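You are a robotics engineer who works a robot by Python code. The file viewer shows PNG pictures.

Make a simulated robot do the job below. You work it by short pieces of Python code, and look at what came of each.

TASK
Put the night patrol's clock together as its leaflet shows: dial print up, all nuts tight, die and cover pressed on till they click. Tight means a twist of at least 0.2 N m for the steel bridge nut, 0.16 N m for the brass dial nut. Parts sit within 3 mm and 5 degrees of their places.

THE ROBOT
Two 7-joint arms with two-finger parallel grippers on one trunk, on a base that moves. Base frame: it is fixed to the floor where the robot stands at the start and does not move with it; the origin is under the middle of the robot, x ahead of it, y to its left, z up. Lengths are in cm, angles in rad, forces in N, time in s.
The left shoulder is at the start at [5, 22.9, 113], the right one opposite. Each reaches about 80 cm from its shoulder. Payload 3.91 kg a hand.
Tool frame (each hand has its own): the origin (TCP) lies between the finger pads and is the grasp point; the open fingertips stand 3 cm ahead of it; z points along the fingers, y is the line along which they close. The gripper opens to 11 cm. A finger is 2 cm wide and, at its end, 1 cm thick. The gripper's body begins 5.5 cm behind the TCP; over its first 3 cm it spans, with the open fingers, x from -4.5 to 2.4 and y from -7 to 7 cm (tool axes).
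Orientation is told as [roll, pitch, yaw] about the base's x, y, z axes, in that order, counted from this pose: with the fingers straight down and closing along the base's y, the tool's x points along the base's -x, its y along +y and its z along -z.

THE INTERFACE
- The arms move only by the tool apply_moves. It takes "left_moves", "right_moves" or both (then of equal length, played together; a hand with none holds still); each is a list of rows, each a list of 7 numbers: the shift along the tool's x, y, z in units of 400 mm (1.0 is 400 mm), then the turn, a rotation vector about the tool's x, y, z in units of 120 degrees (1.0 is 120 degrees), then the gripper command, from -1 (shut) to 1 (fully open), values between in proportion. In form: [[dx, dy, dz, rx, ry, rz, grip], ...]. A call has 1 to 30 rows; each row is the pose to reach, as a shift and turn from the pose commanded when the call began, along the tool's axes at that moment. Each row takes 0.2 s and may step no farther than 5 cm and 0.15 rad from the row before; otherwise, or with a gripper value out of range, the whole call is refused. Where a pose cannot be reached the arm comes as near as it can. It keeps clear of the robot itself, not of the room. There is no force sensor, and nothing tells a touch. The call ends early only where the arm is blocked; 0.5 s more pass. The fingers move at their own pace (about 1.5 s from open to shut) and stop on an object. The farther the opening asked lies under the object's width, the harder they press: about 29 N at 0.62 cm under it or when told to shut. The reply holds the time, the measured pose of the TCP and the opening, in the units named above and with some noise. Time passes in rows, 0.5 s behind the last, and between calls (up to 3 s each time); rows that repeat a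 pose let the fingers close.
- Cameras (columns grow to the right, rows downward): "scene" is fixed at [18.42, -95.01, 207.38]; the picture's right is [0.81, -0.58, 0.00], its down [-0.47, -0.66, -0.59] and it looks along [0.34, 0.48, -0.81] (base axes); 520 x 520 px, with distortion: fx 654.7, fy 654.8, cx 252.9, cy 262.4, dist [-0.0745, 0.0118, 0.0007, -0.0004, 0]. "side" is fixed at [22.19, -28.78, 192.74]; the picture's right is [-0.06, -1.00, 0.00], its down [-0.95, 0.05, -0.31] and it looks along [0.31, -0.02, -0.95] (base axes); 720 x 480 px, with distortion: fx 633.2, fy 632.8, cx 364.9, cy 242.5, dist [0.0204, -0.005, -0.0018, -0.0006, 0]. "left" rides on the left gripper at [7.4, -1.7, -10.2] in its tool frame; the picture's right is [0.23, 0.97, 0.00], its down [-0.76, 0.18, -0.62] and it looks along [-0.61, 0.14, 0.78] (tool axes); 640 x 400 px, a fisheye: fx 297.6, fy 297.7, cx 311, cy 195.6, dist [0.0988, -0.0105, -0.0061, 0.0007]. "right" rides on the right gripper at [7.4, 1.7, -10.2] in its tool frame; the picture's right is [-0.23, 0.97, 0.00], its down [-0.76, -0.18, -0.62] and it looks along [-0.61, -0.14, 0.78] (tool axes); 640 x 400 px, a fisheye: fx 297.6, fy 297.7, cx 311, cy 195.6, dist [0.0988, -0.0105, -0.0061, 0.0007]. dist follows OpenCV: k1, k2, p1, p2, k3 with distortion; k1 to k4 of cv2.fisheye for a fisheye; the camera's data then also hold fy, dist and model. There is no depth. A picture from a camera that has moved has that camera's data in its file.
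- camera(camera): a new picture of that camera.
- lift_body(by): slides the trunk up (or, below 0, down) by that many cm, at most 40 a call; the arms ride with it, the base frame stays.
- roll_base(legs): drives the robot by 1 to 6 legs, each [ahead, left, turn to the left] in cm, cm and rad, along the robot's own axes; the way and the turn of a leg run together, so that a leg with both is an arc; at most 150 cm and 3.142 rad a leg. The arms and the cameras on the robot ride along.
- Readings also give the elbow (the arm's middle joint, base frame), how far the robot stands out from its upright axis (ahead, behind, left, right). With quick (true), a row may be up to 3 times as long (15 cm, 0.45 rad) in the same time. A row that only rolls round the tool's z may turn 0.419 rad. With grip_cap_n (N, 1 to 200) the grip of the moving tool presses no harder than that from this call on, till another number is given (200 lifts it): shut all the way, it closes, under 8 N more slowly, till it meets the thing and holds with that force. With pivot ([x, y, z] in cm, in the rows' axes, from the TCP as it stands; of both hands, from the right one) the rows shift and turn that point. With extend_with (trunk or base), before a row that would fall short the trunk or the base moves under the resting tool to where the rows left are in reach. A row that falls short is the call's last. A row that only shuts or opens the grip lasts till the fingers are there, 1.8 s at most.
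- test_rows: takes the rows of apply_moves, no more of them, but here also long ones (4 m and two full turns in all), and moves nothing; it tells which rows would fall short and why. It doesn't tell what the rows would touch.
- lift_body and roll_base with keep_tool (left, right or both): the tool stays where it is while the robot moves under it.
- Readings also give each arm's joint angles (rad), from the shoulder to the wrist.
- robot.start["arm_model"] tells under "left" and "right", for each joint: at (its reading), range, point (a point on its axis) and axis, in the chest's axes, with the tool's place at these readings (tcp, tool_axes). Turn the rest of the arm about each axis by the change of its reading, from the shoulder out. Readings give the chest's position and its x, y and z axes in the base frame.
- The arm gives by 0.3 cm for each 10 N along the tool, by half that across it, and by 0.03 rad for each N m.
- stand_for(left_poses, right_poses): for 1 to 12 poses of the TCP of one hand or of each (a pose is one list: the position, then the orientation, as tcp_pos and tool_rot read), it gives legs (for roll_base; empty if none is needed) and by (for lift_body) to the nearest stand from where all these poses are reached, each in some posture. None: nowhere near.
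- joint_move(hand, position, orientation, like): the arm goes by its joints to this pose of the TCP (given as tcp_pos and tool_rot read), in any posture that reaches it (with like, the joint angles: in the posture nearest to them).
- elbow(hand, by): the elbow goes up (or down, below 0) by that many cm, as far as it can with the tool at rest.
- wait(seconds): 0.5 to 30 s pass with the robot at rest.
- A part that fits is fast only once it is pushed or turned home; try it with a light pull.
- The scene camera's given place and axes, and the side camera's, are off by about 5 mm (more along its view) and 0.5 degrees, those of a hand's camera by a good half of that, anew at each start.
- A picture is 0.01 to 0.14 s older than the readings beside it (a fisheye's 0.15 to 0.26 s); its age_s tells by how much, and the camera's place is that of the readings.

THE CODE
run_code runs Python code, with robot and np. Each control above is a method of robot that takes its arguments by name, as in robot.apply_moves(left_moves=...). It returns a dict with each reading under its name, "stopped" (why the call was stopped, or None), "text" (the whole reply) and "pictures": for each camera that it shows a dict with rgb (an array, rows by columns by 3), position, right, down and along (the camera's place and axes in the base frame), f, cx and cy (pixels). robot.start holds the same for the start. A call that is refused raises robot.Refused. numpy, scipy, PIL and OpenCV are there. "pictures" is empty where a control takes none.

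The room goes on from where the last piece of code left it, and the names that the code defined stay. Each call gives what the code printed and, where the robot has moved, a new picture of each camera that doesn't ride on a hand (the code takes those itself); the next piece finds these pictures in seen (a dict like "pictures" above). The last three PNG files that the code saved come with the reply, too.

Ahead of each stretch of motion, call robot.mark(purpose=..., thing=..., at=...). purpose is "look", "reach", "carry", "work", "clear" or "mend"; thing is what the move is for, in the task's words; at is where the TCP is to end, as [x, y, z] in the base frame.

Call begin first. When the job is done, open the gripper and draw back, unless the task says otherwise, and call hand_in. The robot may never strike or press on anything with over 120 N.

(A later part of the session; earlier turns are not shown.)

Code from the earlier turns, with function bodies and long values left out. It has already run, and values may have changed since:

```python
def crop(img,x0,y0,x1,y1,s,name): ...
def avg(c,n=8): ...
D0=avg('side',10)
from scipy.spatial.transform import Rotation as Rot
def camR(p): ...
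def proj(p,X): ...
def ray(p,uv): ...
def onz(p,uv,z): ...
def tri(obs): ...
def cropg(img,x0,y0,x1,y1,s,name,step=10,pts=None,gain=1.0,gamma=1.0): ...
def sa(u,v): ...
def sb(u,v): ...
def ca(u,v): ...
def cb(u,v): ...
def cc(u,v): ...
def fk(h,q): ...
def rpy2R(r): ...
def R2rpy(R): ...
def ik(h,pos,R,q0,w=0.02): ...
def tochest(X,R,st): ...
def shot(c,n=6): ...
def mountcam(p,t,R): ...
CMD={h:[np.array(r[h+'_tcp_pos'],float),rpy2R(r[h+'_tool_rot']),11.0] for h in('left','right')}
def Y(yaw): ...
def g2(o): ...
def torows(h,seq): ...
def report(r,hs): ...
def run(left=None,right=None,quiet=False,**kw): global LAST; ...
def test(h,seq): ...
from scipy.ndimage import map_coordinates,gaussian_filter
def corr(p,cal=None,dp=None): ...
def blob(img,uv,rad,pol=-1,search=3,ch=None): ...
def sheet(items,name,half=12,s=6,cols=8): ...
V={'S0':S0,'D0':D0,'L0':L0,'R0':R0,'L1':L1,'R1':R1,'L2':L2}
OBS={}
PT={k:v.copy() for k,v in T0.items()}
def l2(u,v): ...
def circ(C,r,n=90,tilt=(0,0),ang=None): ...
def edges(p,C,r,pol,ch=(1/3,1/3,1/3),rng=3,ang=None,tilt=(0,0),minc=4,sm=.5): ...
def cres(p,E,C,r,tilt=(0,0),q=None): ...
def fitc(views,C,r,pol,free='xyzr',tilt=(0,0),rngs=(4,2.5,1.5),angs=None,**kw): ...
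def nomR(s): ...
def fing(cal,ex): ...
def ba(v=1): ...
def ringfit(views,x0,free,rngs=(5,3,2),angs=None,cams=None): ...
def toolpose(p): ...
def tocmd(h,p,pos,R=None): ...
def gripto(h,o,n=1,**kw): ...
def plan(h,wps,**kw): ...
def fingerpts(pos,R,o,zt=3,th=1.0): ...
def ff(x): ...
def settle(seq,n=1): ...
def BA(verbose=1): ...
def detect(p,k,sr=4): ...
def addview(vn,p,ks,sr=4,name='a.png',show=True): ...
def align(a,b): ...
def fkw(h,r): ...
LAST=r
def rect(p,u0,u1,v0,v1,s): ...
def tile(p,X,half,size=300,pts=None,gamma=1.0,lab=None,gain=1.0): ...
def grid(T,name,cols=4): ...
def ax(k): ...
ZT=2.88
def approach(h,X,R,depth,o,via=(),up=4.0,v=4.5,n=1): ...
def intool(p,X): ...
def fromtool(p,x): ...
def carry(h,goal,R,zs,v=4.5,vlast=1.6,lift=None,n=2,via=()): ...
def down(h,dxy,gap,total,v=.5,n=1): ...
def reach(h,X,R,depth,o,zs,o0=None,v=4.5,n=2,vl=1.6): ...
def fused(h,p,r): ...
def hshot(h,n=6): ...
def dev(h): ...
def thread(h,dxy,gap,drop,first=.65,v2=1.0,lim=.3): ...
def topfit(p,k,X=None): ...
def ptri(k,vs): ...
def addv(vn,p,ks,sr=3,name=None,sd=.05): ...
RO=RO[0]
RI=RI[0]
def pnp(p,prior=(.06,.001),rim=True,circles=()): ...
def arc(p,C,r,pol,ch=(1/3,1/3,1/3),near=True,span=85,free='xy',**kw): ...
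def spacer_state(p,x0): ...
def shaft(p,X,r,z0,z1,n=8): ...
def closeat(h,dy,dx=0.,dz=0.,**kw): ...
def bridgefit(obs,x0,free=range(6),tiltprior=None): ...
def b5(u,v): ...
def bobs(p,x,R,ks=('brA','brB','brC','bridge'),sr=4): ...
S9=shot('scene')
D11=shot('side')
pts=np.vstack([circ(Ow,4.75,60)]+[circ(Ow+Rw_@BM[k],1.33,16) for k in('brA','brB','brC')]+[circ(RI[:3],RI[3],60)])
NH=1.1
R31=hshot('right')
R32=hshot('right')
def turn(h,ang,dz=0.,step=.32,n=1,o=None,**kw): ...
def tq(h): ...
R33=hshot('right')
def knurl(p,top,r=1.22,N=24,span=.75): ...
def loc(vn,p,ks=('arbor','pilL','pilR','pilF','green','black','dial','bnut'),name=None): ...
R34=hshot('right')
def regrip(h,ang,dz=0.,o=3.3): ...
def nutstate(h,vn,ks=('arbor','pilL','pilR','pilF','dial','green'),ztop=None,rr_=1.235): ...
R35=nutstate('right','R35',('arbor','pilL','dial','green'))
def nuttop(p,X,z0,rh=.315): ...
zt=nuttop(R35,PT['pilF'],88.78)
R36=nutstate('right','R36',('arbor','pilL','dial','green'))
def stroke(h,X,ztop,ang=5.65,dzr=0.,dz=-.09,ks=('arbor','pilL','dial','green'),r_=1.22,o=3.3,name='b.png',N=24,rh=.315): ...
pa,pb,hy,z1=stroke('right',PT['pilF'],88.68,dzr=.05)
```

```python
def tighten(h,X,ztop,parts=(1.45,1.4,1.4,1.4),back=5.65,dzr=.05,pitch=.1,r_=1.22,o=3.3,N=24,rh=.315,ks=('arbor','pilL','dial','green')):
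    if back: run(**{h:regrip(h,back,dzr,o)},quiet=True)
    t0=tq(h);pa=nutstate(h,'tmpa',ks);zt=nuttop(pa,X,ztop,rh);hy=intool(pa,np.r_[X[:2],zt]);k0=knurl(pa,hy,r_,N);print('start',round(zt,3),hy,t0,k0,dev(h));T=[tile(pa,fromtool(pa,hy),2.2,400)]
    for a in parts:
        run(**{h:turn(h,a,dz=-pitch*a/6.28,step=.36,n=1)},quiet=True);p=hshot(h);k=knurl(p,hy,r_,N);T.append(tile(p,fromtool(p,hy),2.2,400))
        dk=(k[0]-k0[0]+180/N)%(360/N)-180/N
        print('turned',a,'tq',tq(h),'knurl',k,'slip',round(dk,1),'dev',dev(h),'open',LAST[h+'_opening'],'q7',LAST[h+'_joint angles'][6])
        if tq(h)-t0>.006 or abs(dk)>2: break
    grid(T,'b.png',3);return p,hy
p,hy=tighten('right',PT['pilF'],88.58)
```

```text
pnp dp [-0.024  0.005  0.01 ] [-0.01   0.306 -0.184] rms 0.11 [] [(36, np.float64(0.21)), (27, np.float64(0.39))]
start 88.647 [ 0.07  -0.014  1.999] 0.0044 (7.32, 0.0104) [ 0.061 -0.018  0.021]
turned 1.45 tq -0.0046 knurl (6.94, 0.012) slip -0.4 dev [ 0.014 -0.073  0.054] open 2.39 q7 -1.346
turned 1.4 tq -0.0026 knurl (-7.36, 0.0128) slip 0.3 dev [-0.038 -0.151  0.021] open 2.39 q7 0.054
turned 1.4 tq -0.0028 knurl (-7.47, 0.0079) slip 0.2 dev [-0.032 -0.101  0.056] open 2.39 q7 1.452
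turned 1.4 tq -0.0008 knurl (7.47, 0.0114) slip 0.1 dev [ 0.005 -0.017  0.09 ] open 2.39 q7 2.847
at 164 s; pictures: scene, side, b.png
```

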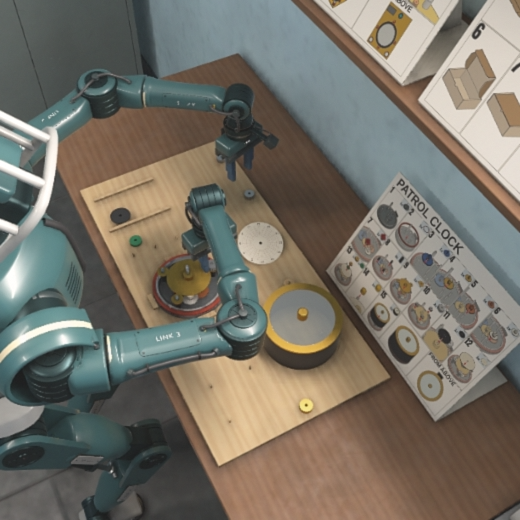

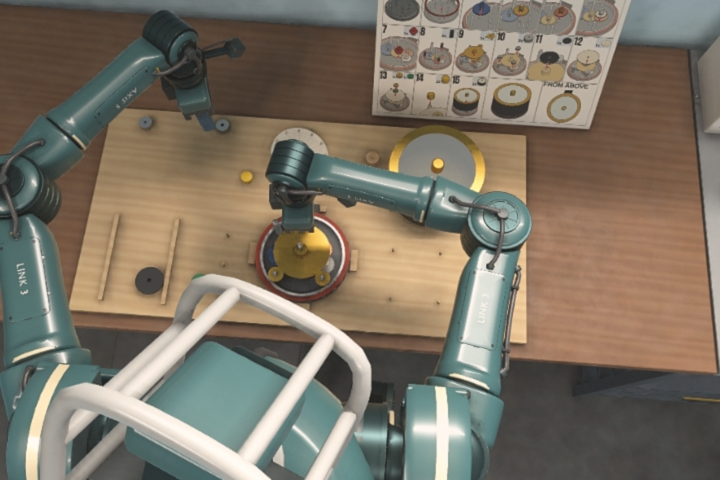

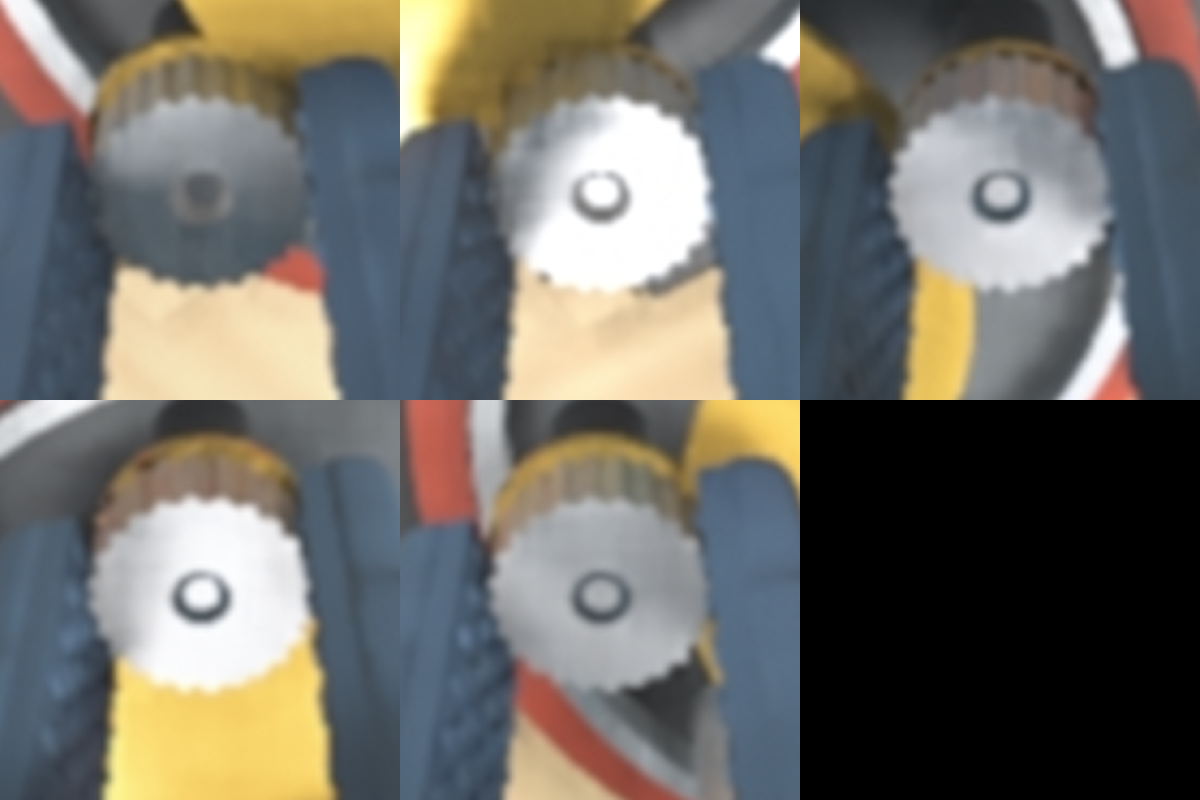

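```python
p,hy=tighten('right',PT['pilF'],88.5,dzr=.05)
```

```text
pnp dp [ 0.021 -0.066 -0.069] [-0.206 -0.276 -0.077] rms 0.13 [] [(38, np.float64(0.29)), (27, np.float64(0.31))]
start 88.574 [-0.027 -0.006  1.953] 0.0044 (2.13, 0.012) [-0.038 -0.017  0.055]
turned 1.45 tq -0.0026 knurl (2.1, 0.0153) slip -0.0 dev [-0.031 -0.017  0.133] open 2.39 q7 -1.342
turned 1.4 tq 0.0004 knurl (-2.21, 0.0109) slip -4.3 dev [-0.008 -0.007  0.143] open 2.38 q7 0.047
at 171 s; pictures: scene, side, b.png
```

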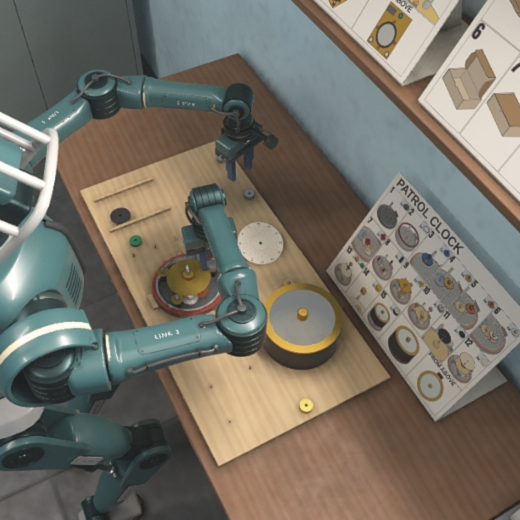

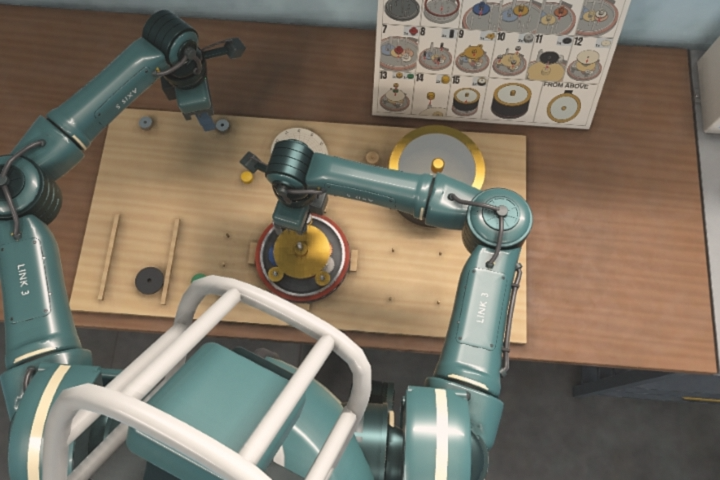

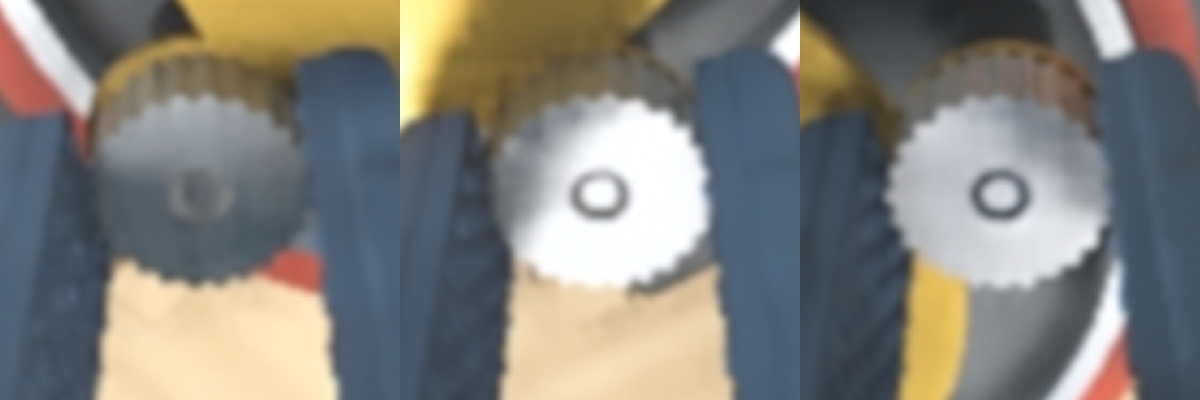

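```python
k0=knurl(p,hy)
for a in(.33,):
    r=run(right=turn('right',a,step=.17,n=0));print('tq',tq('right'))
    p2=hshot('right');print(k0,knurl(p2,hy),np.degrees(a)%15)
```

```text
rows 3
right t=172.1 tcp=[ 60.93 -20.56  90.47] rot=[-0.001, -0.002, -2.265] d=[ 0.019  0.025 -0.053] dR=[-0.001  0.002  0.007] open=2.33 q=[1.517, 0.26, -1.606, 1.644, -1.627, 1.527, 0.372] chest=[18.51, -14.75, 112.86]
tq 0.0074
(-2.21, 0.0109) (-4.47, 0.0106) 3.9076072393171657
at 172 s; pictures: scene, side
```

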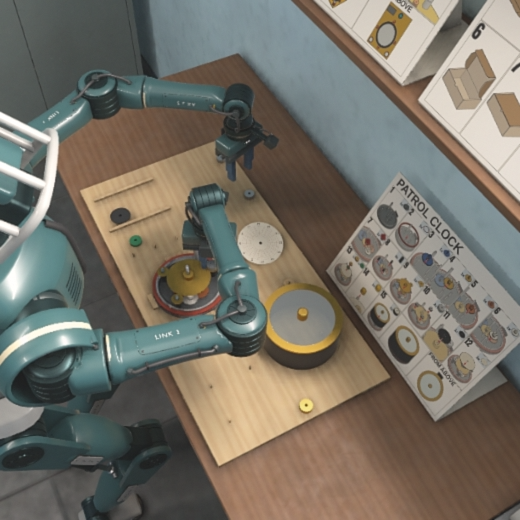

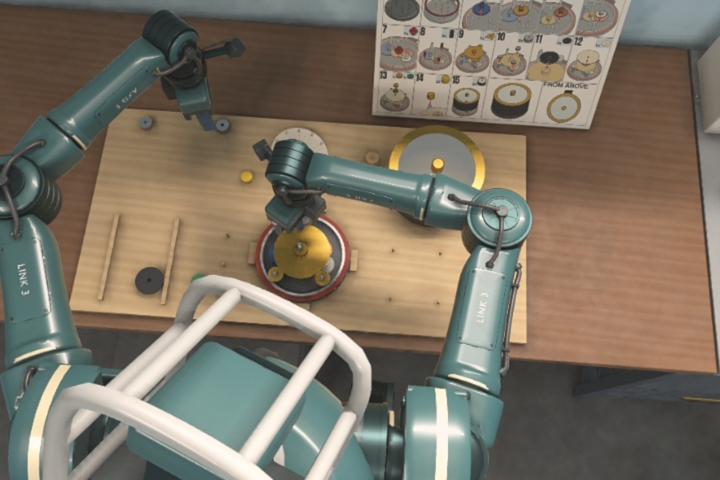

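```python
k0=knurl(p2,hy)
r=run(right=turn('right',.40,step=.2,n=1));print('tq',tq('right'))
p3=hshot('right');print(k0,knurl(p3,hy),np.degrees(.40)%15)
loc('tmp',p3,('arbor','pilL','pilR','dial'));print(nuttop(p3,PT['pilF'],88.45))
cropg(p3['rgb'],0,0,640,300,2,'a.png',step=40)
```

```text
rows 4
right t=173.0 tcp=[ 60.91 -20.61  90.57] rot=[0.001, -0.003, -2.668] d=[-0.001 -0.025  0.047] dR=[-0.002  0.002  0.004] open=2.39 q=[1.515, 0.262, -1.611, 1.648, -1.63, 1.52, 0.777] chest=[18.52, -14.72, 112.95]
tq 0.0044
(-4.47, 0.0106) (-2.0, 0.0095) 7.918311805232932
pnp dp [-0.016 -0.122  0.017] [-0.5    0.075  0.43 ] rms 0.0 [] [(13, np.float64(0.82)), (16, np.float64(0.74))]
88.55930541276841
at 173 s; pictures: scene, side, a.png
```

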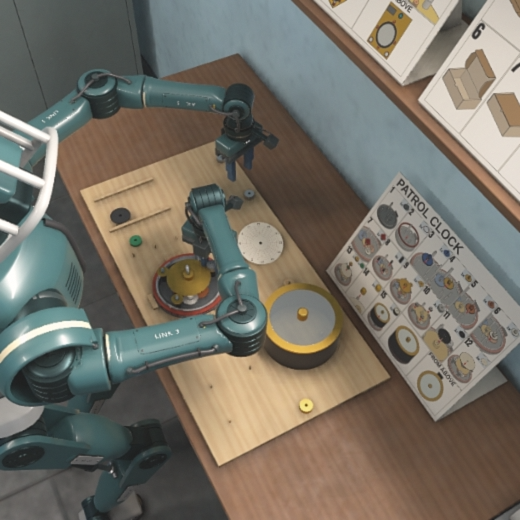

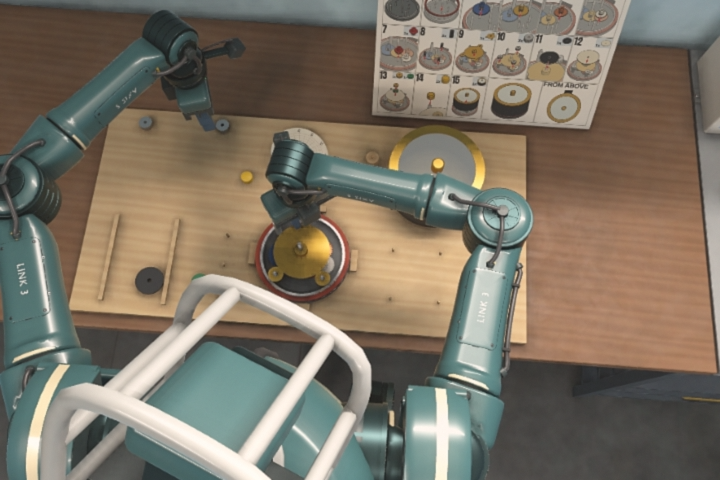

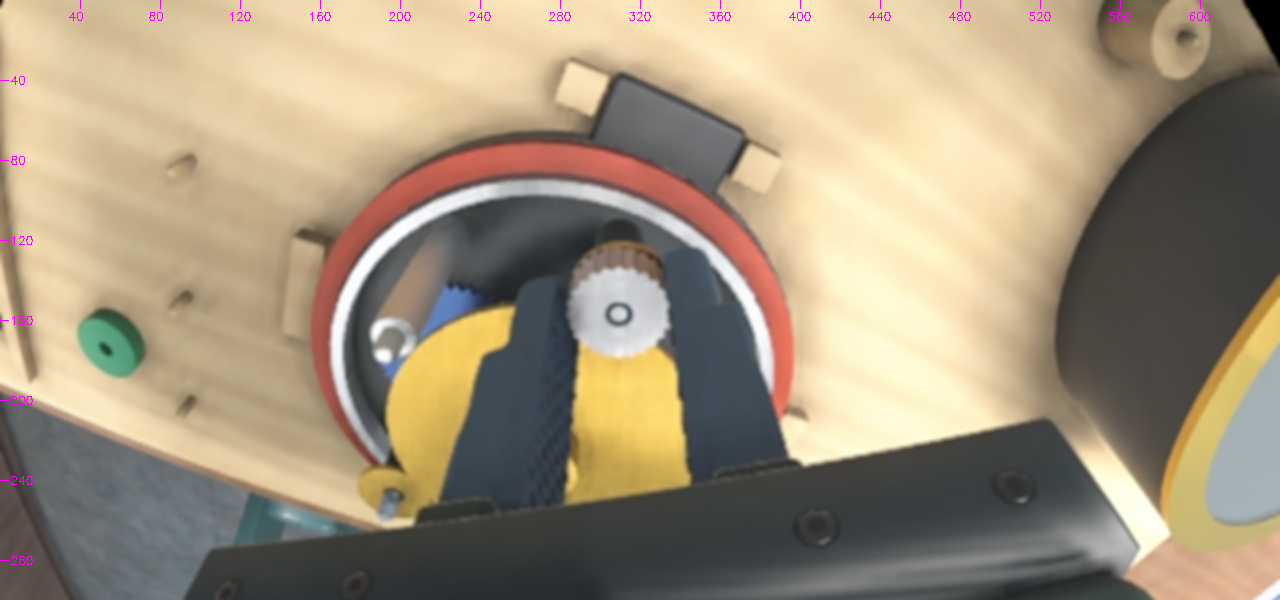

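```python
D12=shot('side');S10=shot('scene');p4=hshot('right');print(knurl(p4,hy))
for p_ in(D11,D12,S9,S10): print(fitc([p_],RI[:3],RI[3],1,ch=(0,.5,.5),free='xy',rngs=(3,2,1.5))[:3])
p4['dp']=np.zeros(6);addv('tmp',p4,['green']);pnp(p4,rim=False);OBS.pop(('tmp','green'))
print(fitc([p4],RI[:3],RI[3],1,ch=(0,.5,.5),free='xy',rngs=(8,5,3,2))[:3],fitc([p4],RO[:3],RO[3],-1,ch=(0,.5,.5),free='xy',rngs=(8,5,3,2))[:3])
pts=np.vstack([circ(RI[:3],RI[3],60),circ(RO[:3],RO[3],60)]+[circ(PT[k],.21,8) for k in('pilL','pilR','arbor','post')])
grid([tile(D0,RI[:3],11,650,pts=pts),tile(D12,RI[:3],11,650,pts=pts)],'a.png',2)
cropg(p4['rgb'],130,10,430,270,4,'b.png',step=40,pts=proj(corr(p4),pts))
```

```text
(-2.0, 0.0097)
(array([ 55.154, -19.842,  85.17 ,   7.063,   0.   ,   0.   ]), np.float64(0.1), [73])
(array([ 55.153, -19.851,  85.17 ,   7.063,   0.   ,   0.   ]), np.float64(0.1), [79])
(array([ 55.198, -19.835,  85.17 ,   7.063,   0.   ,   0.   ]), np.float64(0.1), [49])
(array([ 55.201, -19.838,  85.17 ,   7.063,   0.   ,   0.   ]), np.float64(0.1), [59])
drop green
pnp dp [0. 0. 0.] [0. 0. 0.] rms 0.0 [] []
Traceback (most recent call last):
  File "code86", line 4, in <module>
    p4['dp']=np.zeros(6);addv('tmp',p4,['green']);pnp(p4,rim=False);OBS.pop(('tmp','green'))
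                                                                    ~~~~~~~^^^^^^^^^^^^^^^^^
KeyError: ('tmp', 'green')
at 173 s; pictures: none, as the robot has not moved
```

```python
pts=np.vstack([circ(RI[:3],RI[3],60),circ(RO[:3],RO[3],60)]+[circ(PT[k],.21,8) for k in('pilL','pilR','arbor','post','green')])
grid([tile(D0,RI[:3],11,650,pts=pts),tile(D12,RI[:3],11,650,pts=pts)],'a.png',2)
cropg(p4['rgb'],30,10,430,270,3,'b.png',step=40,pts=proj(corr(p4),pts));print(p4['age_s'])
```

```text
0.194
at 173 s; pictures: a.png, b.png
```

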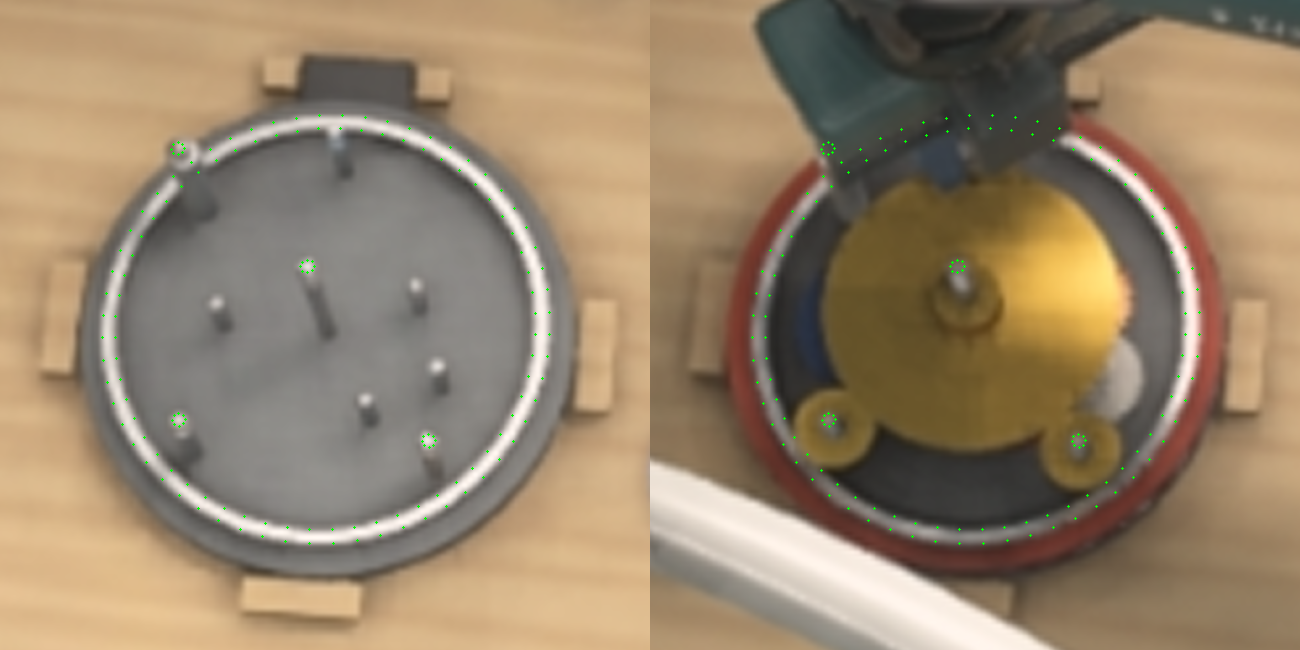

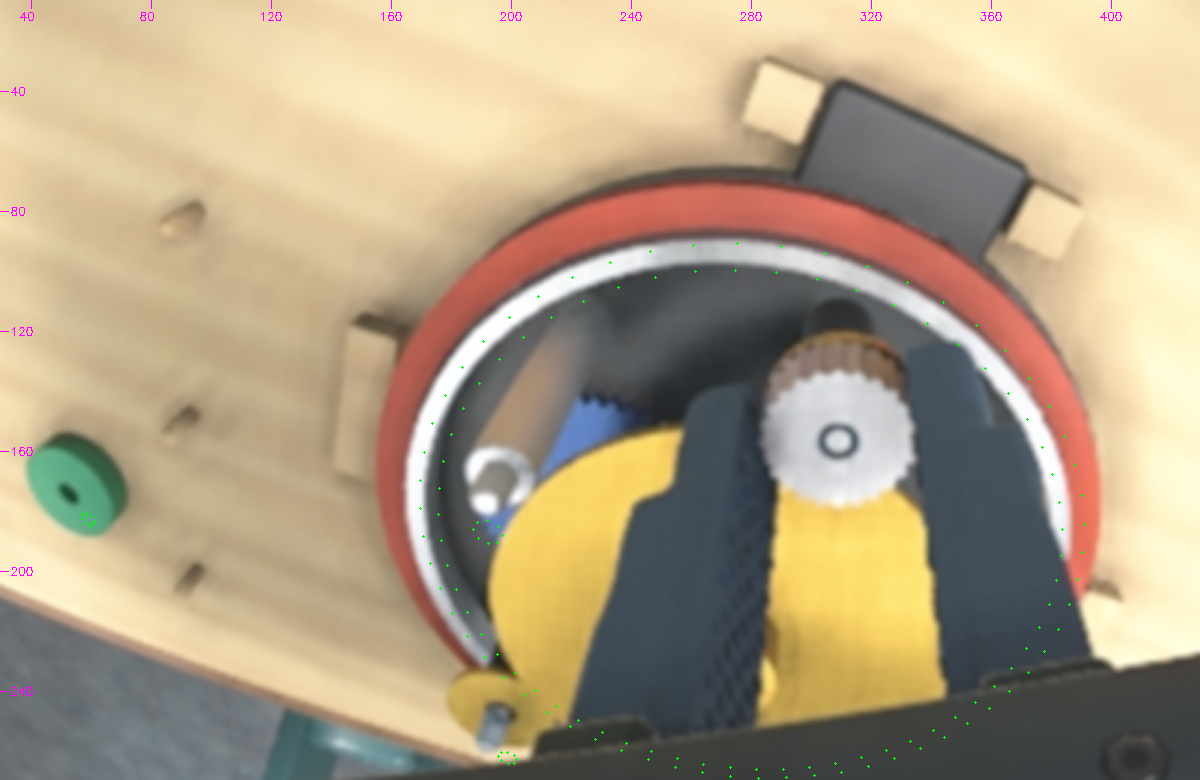

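```python
def lagfit(p):
    """find the roll lag of a picture from the rim's edges; returns the corrected picture"""
    tp,Rt=toolpose(dict(p,dp=np.zeros(6)));best=[]
    g=gaussian_filter(p['rgb'].astype(float)@[0,.5,.5],.6)
    def rot(a):
        q=dict(p);q.pop('dp',None);Rz=Rot.from_euler('z',a).as_matrix();q['position']=tp+Rz@(p['position']-tp)
        for k in('right','down','along'): q[k]=Rz@p[k]
        return q
    A_=np.radians(np.arange(-3,12,.1))
    for a in A_:
        q=corr(rot(a));v=[]
        for rr_,w_ in((7.3,1),(7.75,-.5),(6.85,-.5)):
            uv=proj(q,circ(RI[:3],rr_,180));m=(uv[:,1]>2)&(uv[:,1]<205)&(uv[:,0]>2)&(uv[:,0]<637);v.append(w_*map_coordinates(g,[uv[:,1],uv[:,0]],order=1)*m)
        best.append(np.sum(v))
    a=A_[np.argmax(best)];q=rot(a);return q,np.degrees(a)
for pp in(p,p2,p3):
    q,a=lagfit(pp);V['tmp']=q;pnp(q,prior=(.06,.003));yaw=np.degrees(R2rpy(toolpose(q)[1])[2]);k=knurl(pp,hy)[0];print('lag',round(a,1),'yaw',round(yaw,1),'knurl',k,'world phase',round((yaw-k)%15,1))
```

```text
pnp dp [ 0.009  0.009 -0.079] [ 1.314 -3.766 -0.058] rms 0.0 [] [(62, np.float64(0.2)), (55, np.float64(0.23))]
lag 4.7 yaw -106.5 knurl -2.21 world phase 0.7
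pnp dp [ 0.008  0.016 -0.018] [ 0.737 -1.681 -0.358] rms 0.0 [] [(51, np.float64(0.2)), (49, np.float64(0.3))]
lag 2.1 yaw -127.8 knurl -4.47 world phase 11.7
pnp dp [ 0.003 -0.021  0.001] [-1.082 -0.75   0.704] rms 0.0 [] [(51, np.float64(0.29)), (49, np.float64(0.4))]
lag 2.8 yaw -150.2 knurl -2.0 world phase 1.8
at 173 s; pictures: none, as the robot has not moved
```

```python
def wphase(p,hy,r_=1.22,N=24):
    q,a=lagfit(p);yaw=np.degrees(R2rpy(toolpose(q)[1])[2]);k=knurl(p,hy,r_,N);return round(a,1),round(yaw,1),k,round((yaw-k[0])%(360/N),1)
r=run(right=turn('right',.42,step=.21,n=2));print('tq',tq('right'))
p5=hshot('right');print(wphase(p3,hy),wphase(p5,hy))
grid([tile(pp,fromtool(pp,hy),2.2,400) for pp in(p,p2,p3,p5)],'b.png',4)
```

```text
rows 5
right t=174.0 tcp=[ 60.93 -20.61  90.58] rot=[0.001, 0.0, -3.083] d=[ 0.019 -0.025  0.057] dR=[-0.001 -0.     0.009] open=2.31 q=[1.506, 0.262, -1.602, 1.648, -1.637, 1.527, 1.189] chest=[18.51, -14.72, 112.95]
tq 0.0094
(np.float64(2.8), np.float64(-150.2), (-2.0, 0.0095), np.float64(1.8)) (np.float64(1.3), np.float64(-175.3), (1.75, 0.0088), np.float64(3.0))
at 174 s; pictures: scene, side, b.png
```

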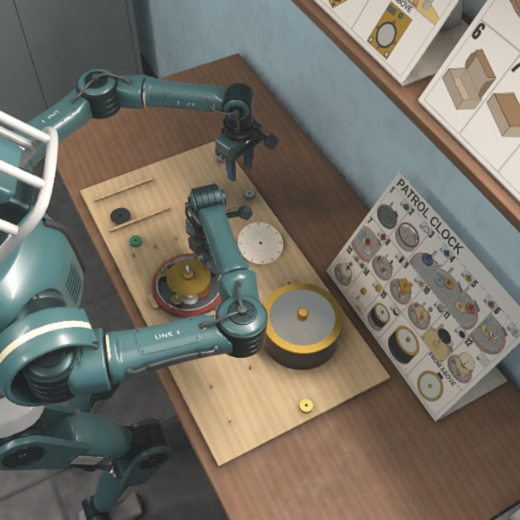

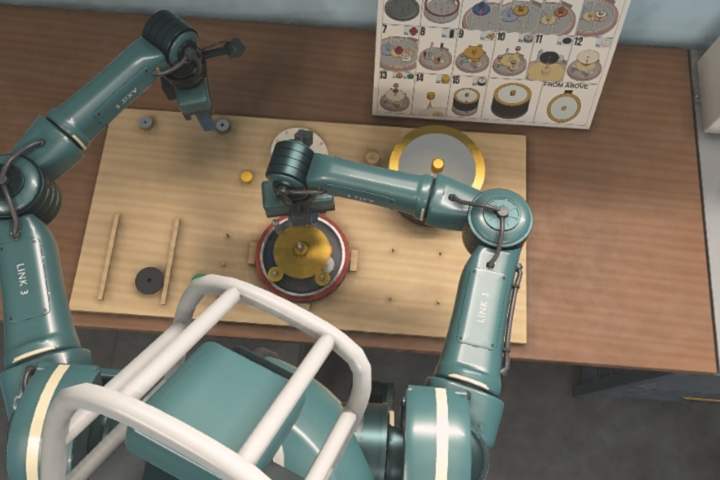

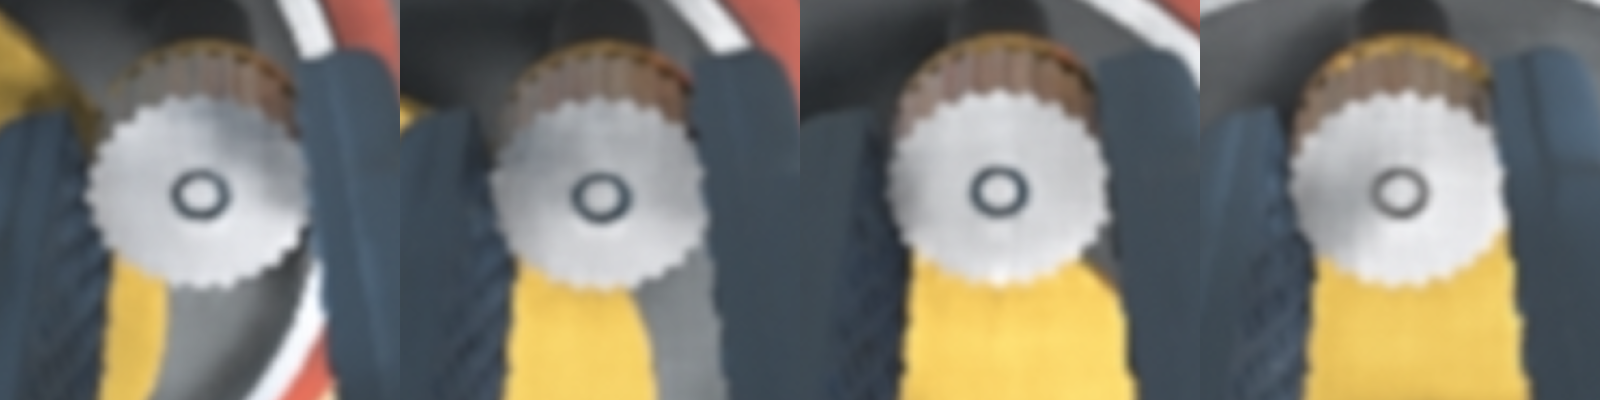

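```python
robot.mark(purpose='clear',thing='steel bridge nut',at=[57,-56,96])
r=gripto('right',3.8);print(tq('right'))
p0=CMD['right'][0].copy()
seqR=plan('right',[(np.r_[p0[:2],98],Y(np.radians(-165)),None,3.5),([58,-40,99],Y(np.radians(-90)),4.4,4.5),([57,-56,96],Y(np.radians(-15)),None,4.5)],blend=2.5)
Rl=Y(np.radians(170));g=PT['nut2']+[0,0,ZT-.95]
seqL=settle(plan('left',[(np.r_[g[:2],90.5],Rl,4.0,3),(g,None,None,1.5)],blend=2),2)
test('right',seqR);test('left',seqL)
robot.mark(purpose='reach',thing='second steel bridge nut',at=g.tolist())
r=run(left=seqL,right=seqR);print(dev('left'))
L30=hshot('left');R40=hshot('right')
c=fitc([L30],PT['nut2'],.31,1,free='xyr',rngs=(5,3,2),minc=1);hy=intool(L30,c[0][:3]);print(c[:3],hy)
cropg(L30['rgb'],0,0,640,300,2,'a.png',step=40);cropg(R40['rgb'],0,0,640,300,2,'b.png',step=40)
```

```text
rows 1
right t=174.6 tcp=[ 60.93 -20.61  90.58] rot=[0.0, 0.0, -3.09] d=[ 0.019 -0.025  0.057] dR=[0.    0.    0.002] open=3.79 q=[1.506, 0.264, -1.602, 1.648, -1.637, 1.527, 1.197] chest=[18.51, -14.72, 112.95]
0.0024
test 24 every row is in reach
test 16 every row is in reach
rows 24
left t=179.7 tcp=[82.14 -5.53 86.21] rot=[0.001, -0.003, 2.964] d=[ 0.064 -0.134 -0.111] dR=[-0.     0.003 -0.003] open=4.05 q=[1.487, 0.316, -1.702, 0.822, -1.52, 1.405, 0.469] chest=[18.49, -14.72, 113.0]
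right t=179.7 tcp=[ 57.02 -56.03  95.98] rot=[0.0, 0.0, -0.259] d=[ 0.02 -0.03 -0.02] dR=[0.    0.    0.003] open=4.41 q=[1.51, 1.197, -1.433, 1.81, -1.574, 1.653, -2.41] chest=[18.49, -14.72, 113.0]
[ 0.039 -0.068 -0.062]
(array([82.045, -5.419, 84.391,  0.329,  0.   ,  0.   ]), np.float64(0.1), [90]) [-0.028 -0.034  1.912]
at 180 s; pictures: scene, side, a.png, b.png
```

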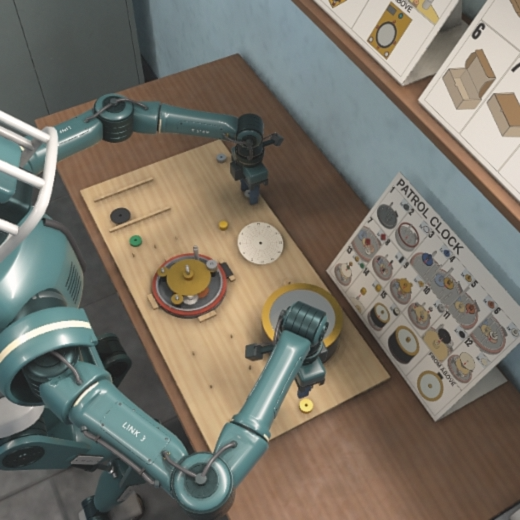

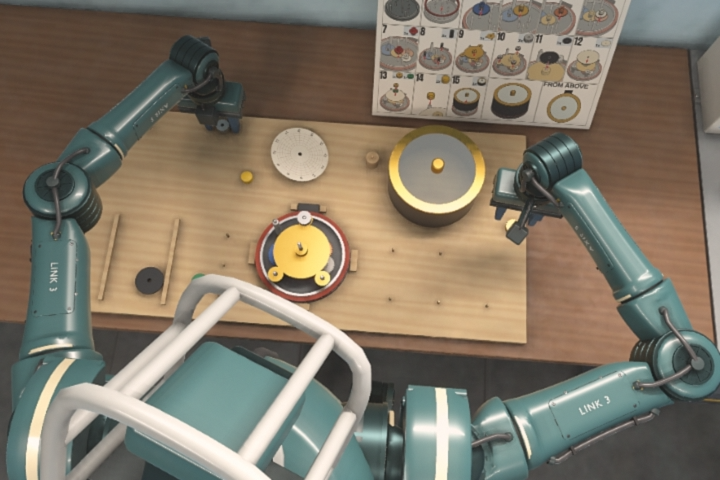

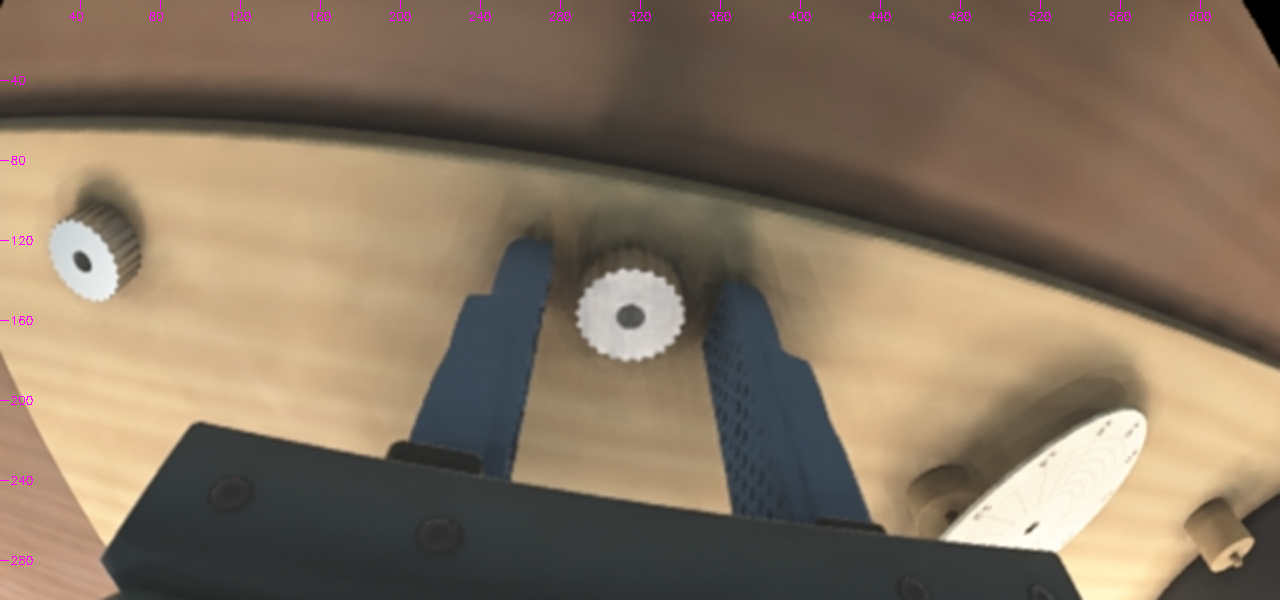

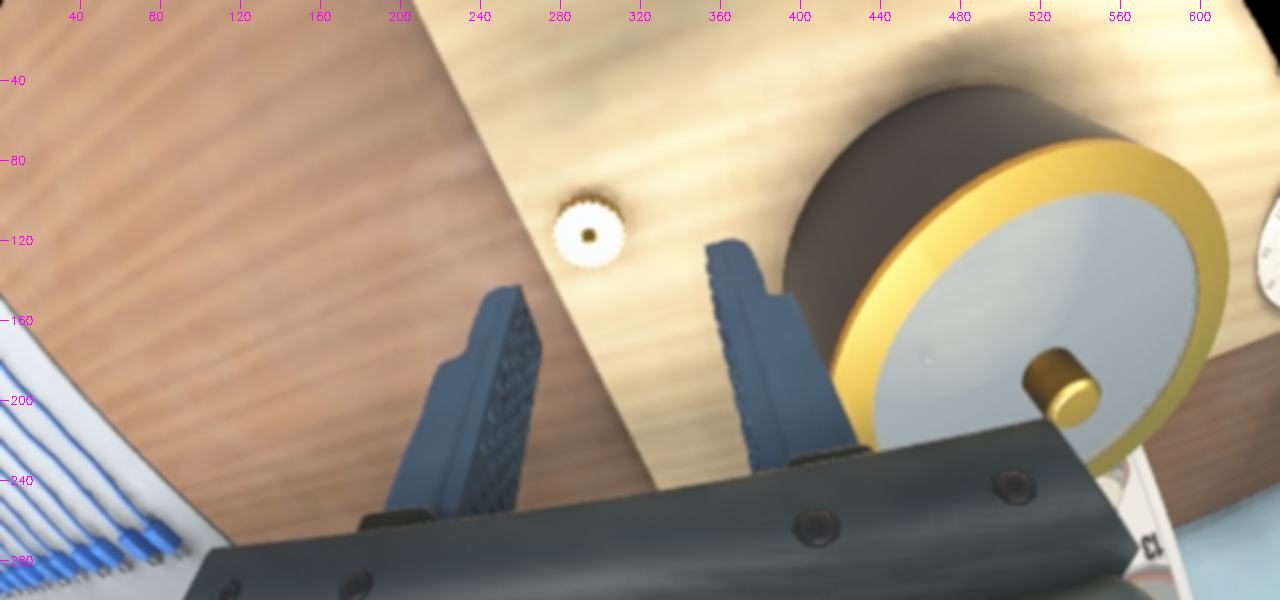

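```python
addv('L30',L30,['nut1','nut2','dial']);pnp(L30,rim=False);print(intool(L30,fitc([L30],PT['nut2'],.31,1,free='xyr',rngs=(5,3,2),minc=1)[0][:3]))
r=closeat('left',0);assert r['left_opening']>2.0
L31=hshot('left');addv('tmp',L31,['nut1','dial']);pnp(L31,rim=False);[OBS.pop(k) for k in list(OBS) if k[0]=='tmp']
c=fitc([L31],PT['nut2'],.31,1,free='xyr',rngs=(5,3,2),minc=1);hy=intool(L31,c[0][:3]);print(c[:3],hy)
Rq=Y(np.radians(233));goal=PT['pilR']+[0.03,0.06,.45+hy[2]+NH]-Rq@np.array([hy[0],hy[1],0])
seq=carry('left',goal,Rq,98.2);test('left',seq)
robot.mark(purpose='carry',thing='second steel bridge nut',at=goal.tolist())
r=run(left=seq);print(dev('left'));print([l for l in r['text'].split('\n') if 'allow' in l])
L32=hshot('left')
cropg(L32['rgb'],0,0,640,300,2,'a.png',step=40)
```

```text
pnp dp [ 0.007  0.014 -0.033] [ 0.333 -0.23   0.799] rms 0.38 [('dial', [0.2, -0.9])] []
[-0.008 -0.04   1.877]
rows 1
left t=180.5 tcp=[82.15 -5.53 86.21] rot=[0.001, -0.003, 2.964] d=[ 0.074 -0.134 -0.111] dR=[-0.     0.003 -0.003] open=2.4 q=[1.487, 0.316, -1.702, 0.822, -1.522, 1.405, 0.469] chest=[18.51, -14.72, 113.0]
pnp dp [ 0.006 -0.014 -0.024] [ 0.781 -0.312  1.134] rms 0.31 [] []
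(array([82.099, -5.465, 84.391,  0.323,  0.   ,  0.   ]), np.float64(0.09), [90]) [0.006 0.004 1.877]
test 20 every row is in reach
rows 20
left t=184.6 tcp=[ 50.04 -23.42  91.86] rot=[-0.001, 0.002, -2.218] d=[-0.04  -0.169  0.012] dR=[ 0.002 -0.    -0.001] open=2.4 q=[1.716, 0.134, -1.766, 1.906, -1.491, 1.36, 2.813] chest=[18.41, -14.71, 112.92]
[-0.072 -0.089  0.015]
["left joints allow a turn about the tool's z of: [5.76, -0.175]"]
at 185 s; pictures: scene, side, a.png
```

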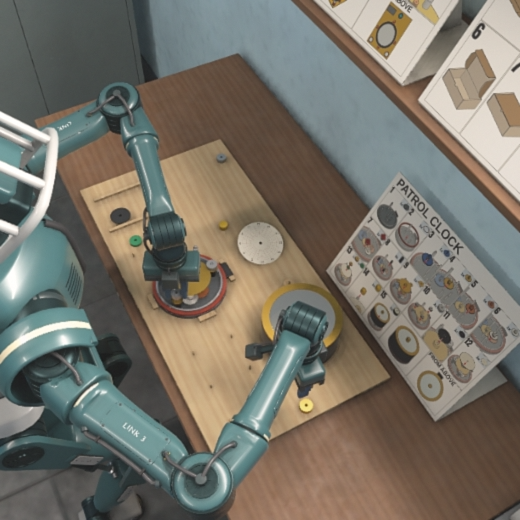

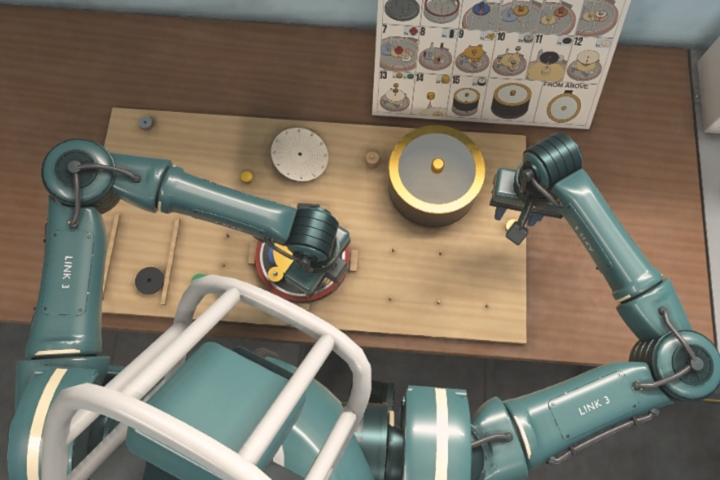

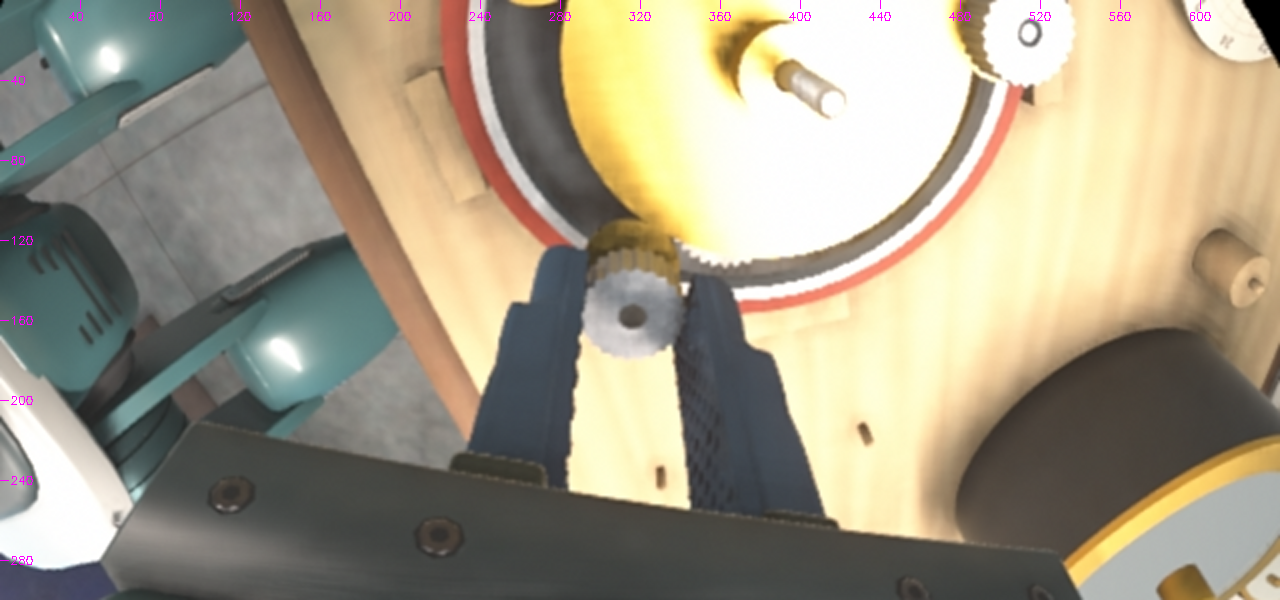

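```python
addv('L32',L32,['arbor','pilF'],name='a.png');pnp(L32)
c=fitc([L32],fromtool(L32,hy),.31,1,free='xyr',rngs=(3,2),minc=1);hy=intool(L32,c[0][:3]);print(c[:3],hy)
B=fromtool(L32,[hy[0],hy[1],hy[2]+NH]);d=PT['pilR']-B;print(d)
d0=dev('left')
robot.mark(purpose='work',thing='second steel bridge nut',at=(CMD['left'][0]+[0,0,-1.4]).tolist())
r=run(left=down('left',d[:2],-d[2],B[2]-87.62,v=.3,n=2));print(d0,dev('left'))
L33=hshot('left');loc('L33',L33,('arbor','pilF'))
print('nut bottom',fromtool(L33,[hy[0],hy[1],hy[2]+NH]),knurl(L33,hy))
grid([tile(p,fromtool(p,hy),3,600) for p in(L32,L33)],'b.png',2)
```

```text
pnp dp [ 0.048  0.008 -0.06 ] [ 0.684 -0.208  0.363] rms 0.26 [] [(38, np.float64(0.11)), (40, np.float64(0.19))]
(array([ 50.051, -23.338,  89.923,   0.323,   0.   ,   0.   ]), np.float64(0.1), [90]) [0.008 0.005 1.877]
[ 0.007  0.028 -0.402]
rows 7
left t=186.1 tcp=[ 50.06 -23.23  90.81] rot=[-0.001, 0.002, -2.218] d=[-0.027 -0.007  0.165] dR=[ 0.002 -0.    -0.001] open=2.4 q=[1.7, 0.133, -1.784, 1.906, -1.513, 1.346, 2.817] chest=[18.38, -14.69, 112.93]
[-0.072 -0.089  0.015] [-0.082  0.016  0.227]
pnp dp [ 0.024 -0.033 -0.005] [ 0.293 -0.19   0.315] rms 0.2 [] [(36, np.float64(0.1)), (36, np.float64(0.19))]
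nut bottom [ 50.059 -23.27   87.806] (7.08, 0.01)
at 186 s; pictures: scene, side, a.png, b.png
```

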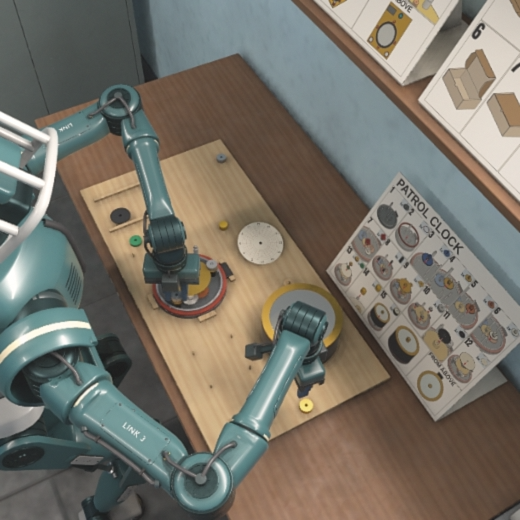

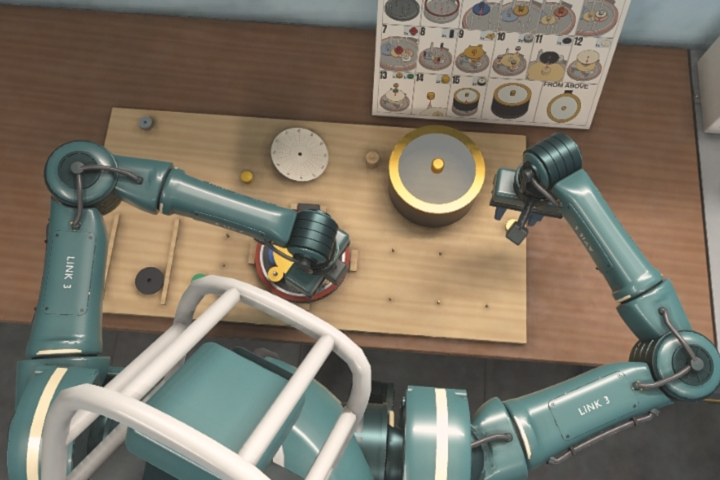

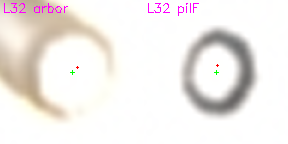

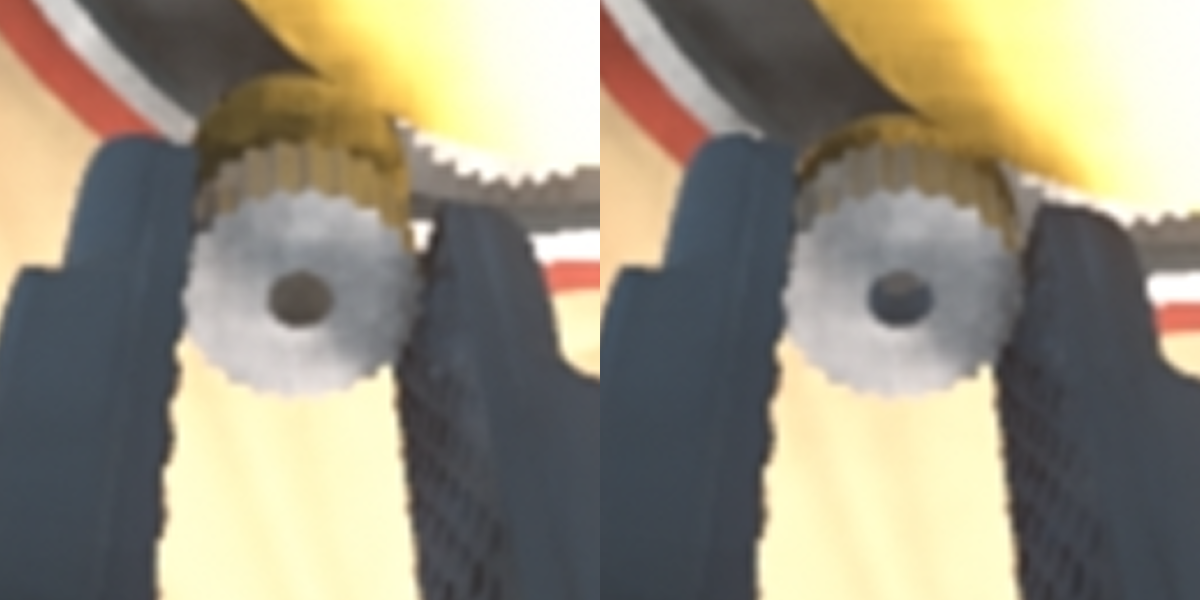

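```python
def rundown(h,X,hy,n,ang=5.7,ks=('arbor','pilF','pilL','pilR'),dzr=(.2,.05,.05,.05,.05),o=3.3,r_=1.22,rh=.315,first=True,dz=-.09):
    T=[]
    for i in range(n):
        seq=[]
        if i or not first: seq=regrip(h,ang,dzr[i-1 if first else i],o);run(**{h:seq},quiet=True)
        t0=tq(h);run(**{h:turn(h,ang,dz=(-.04 if i==0 and first else dz),step=.38,n=0)},quiet=True)
        print(i,'z',(.7*fkw(h,LAST)[0]+.3*np.array(LAST[h+'_tcp_pos']))[2].round(2),'dev',dev(h),'tq',t0,tq(h),'open',LAST[h+'_opening'],'q7',LAST[h+'_joint angles'][6],'t',LAST['time_s'])
        p=hshot(h,3);T.append(tile(p,fromtool(p,hy),2.2,400))
        if tq(h)>.012 or abs(dev(h)[2])>.4: break
    grid(T,'b.png',4)
rundown('left',PT['pilR'],hy,4)
```

```text
0 z 90.67 dev [-0.031 -0.     0.069] tq -0.0014 -0.0046 open 2.4 q7 -2.885 t 189.7
1 z 90.61 dev [-0.031 -0.08  -0.108] tq 0.0006 -0.0036 open 2.41 q7 -2.883 t 197.8
2 z 90.66 dev [ 0.039 -0.006 -0.019] tq 0.0036 0.0004 open 2.41 q7 -2.876 t 205.9
3 z 90.56 dev [-0.003 -0.044 -0.074] tq 0.0016 -0.0006 open 2.4 q7 -2.878 t 213.9
at 214 s; pictures: scene, side, b.png
```

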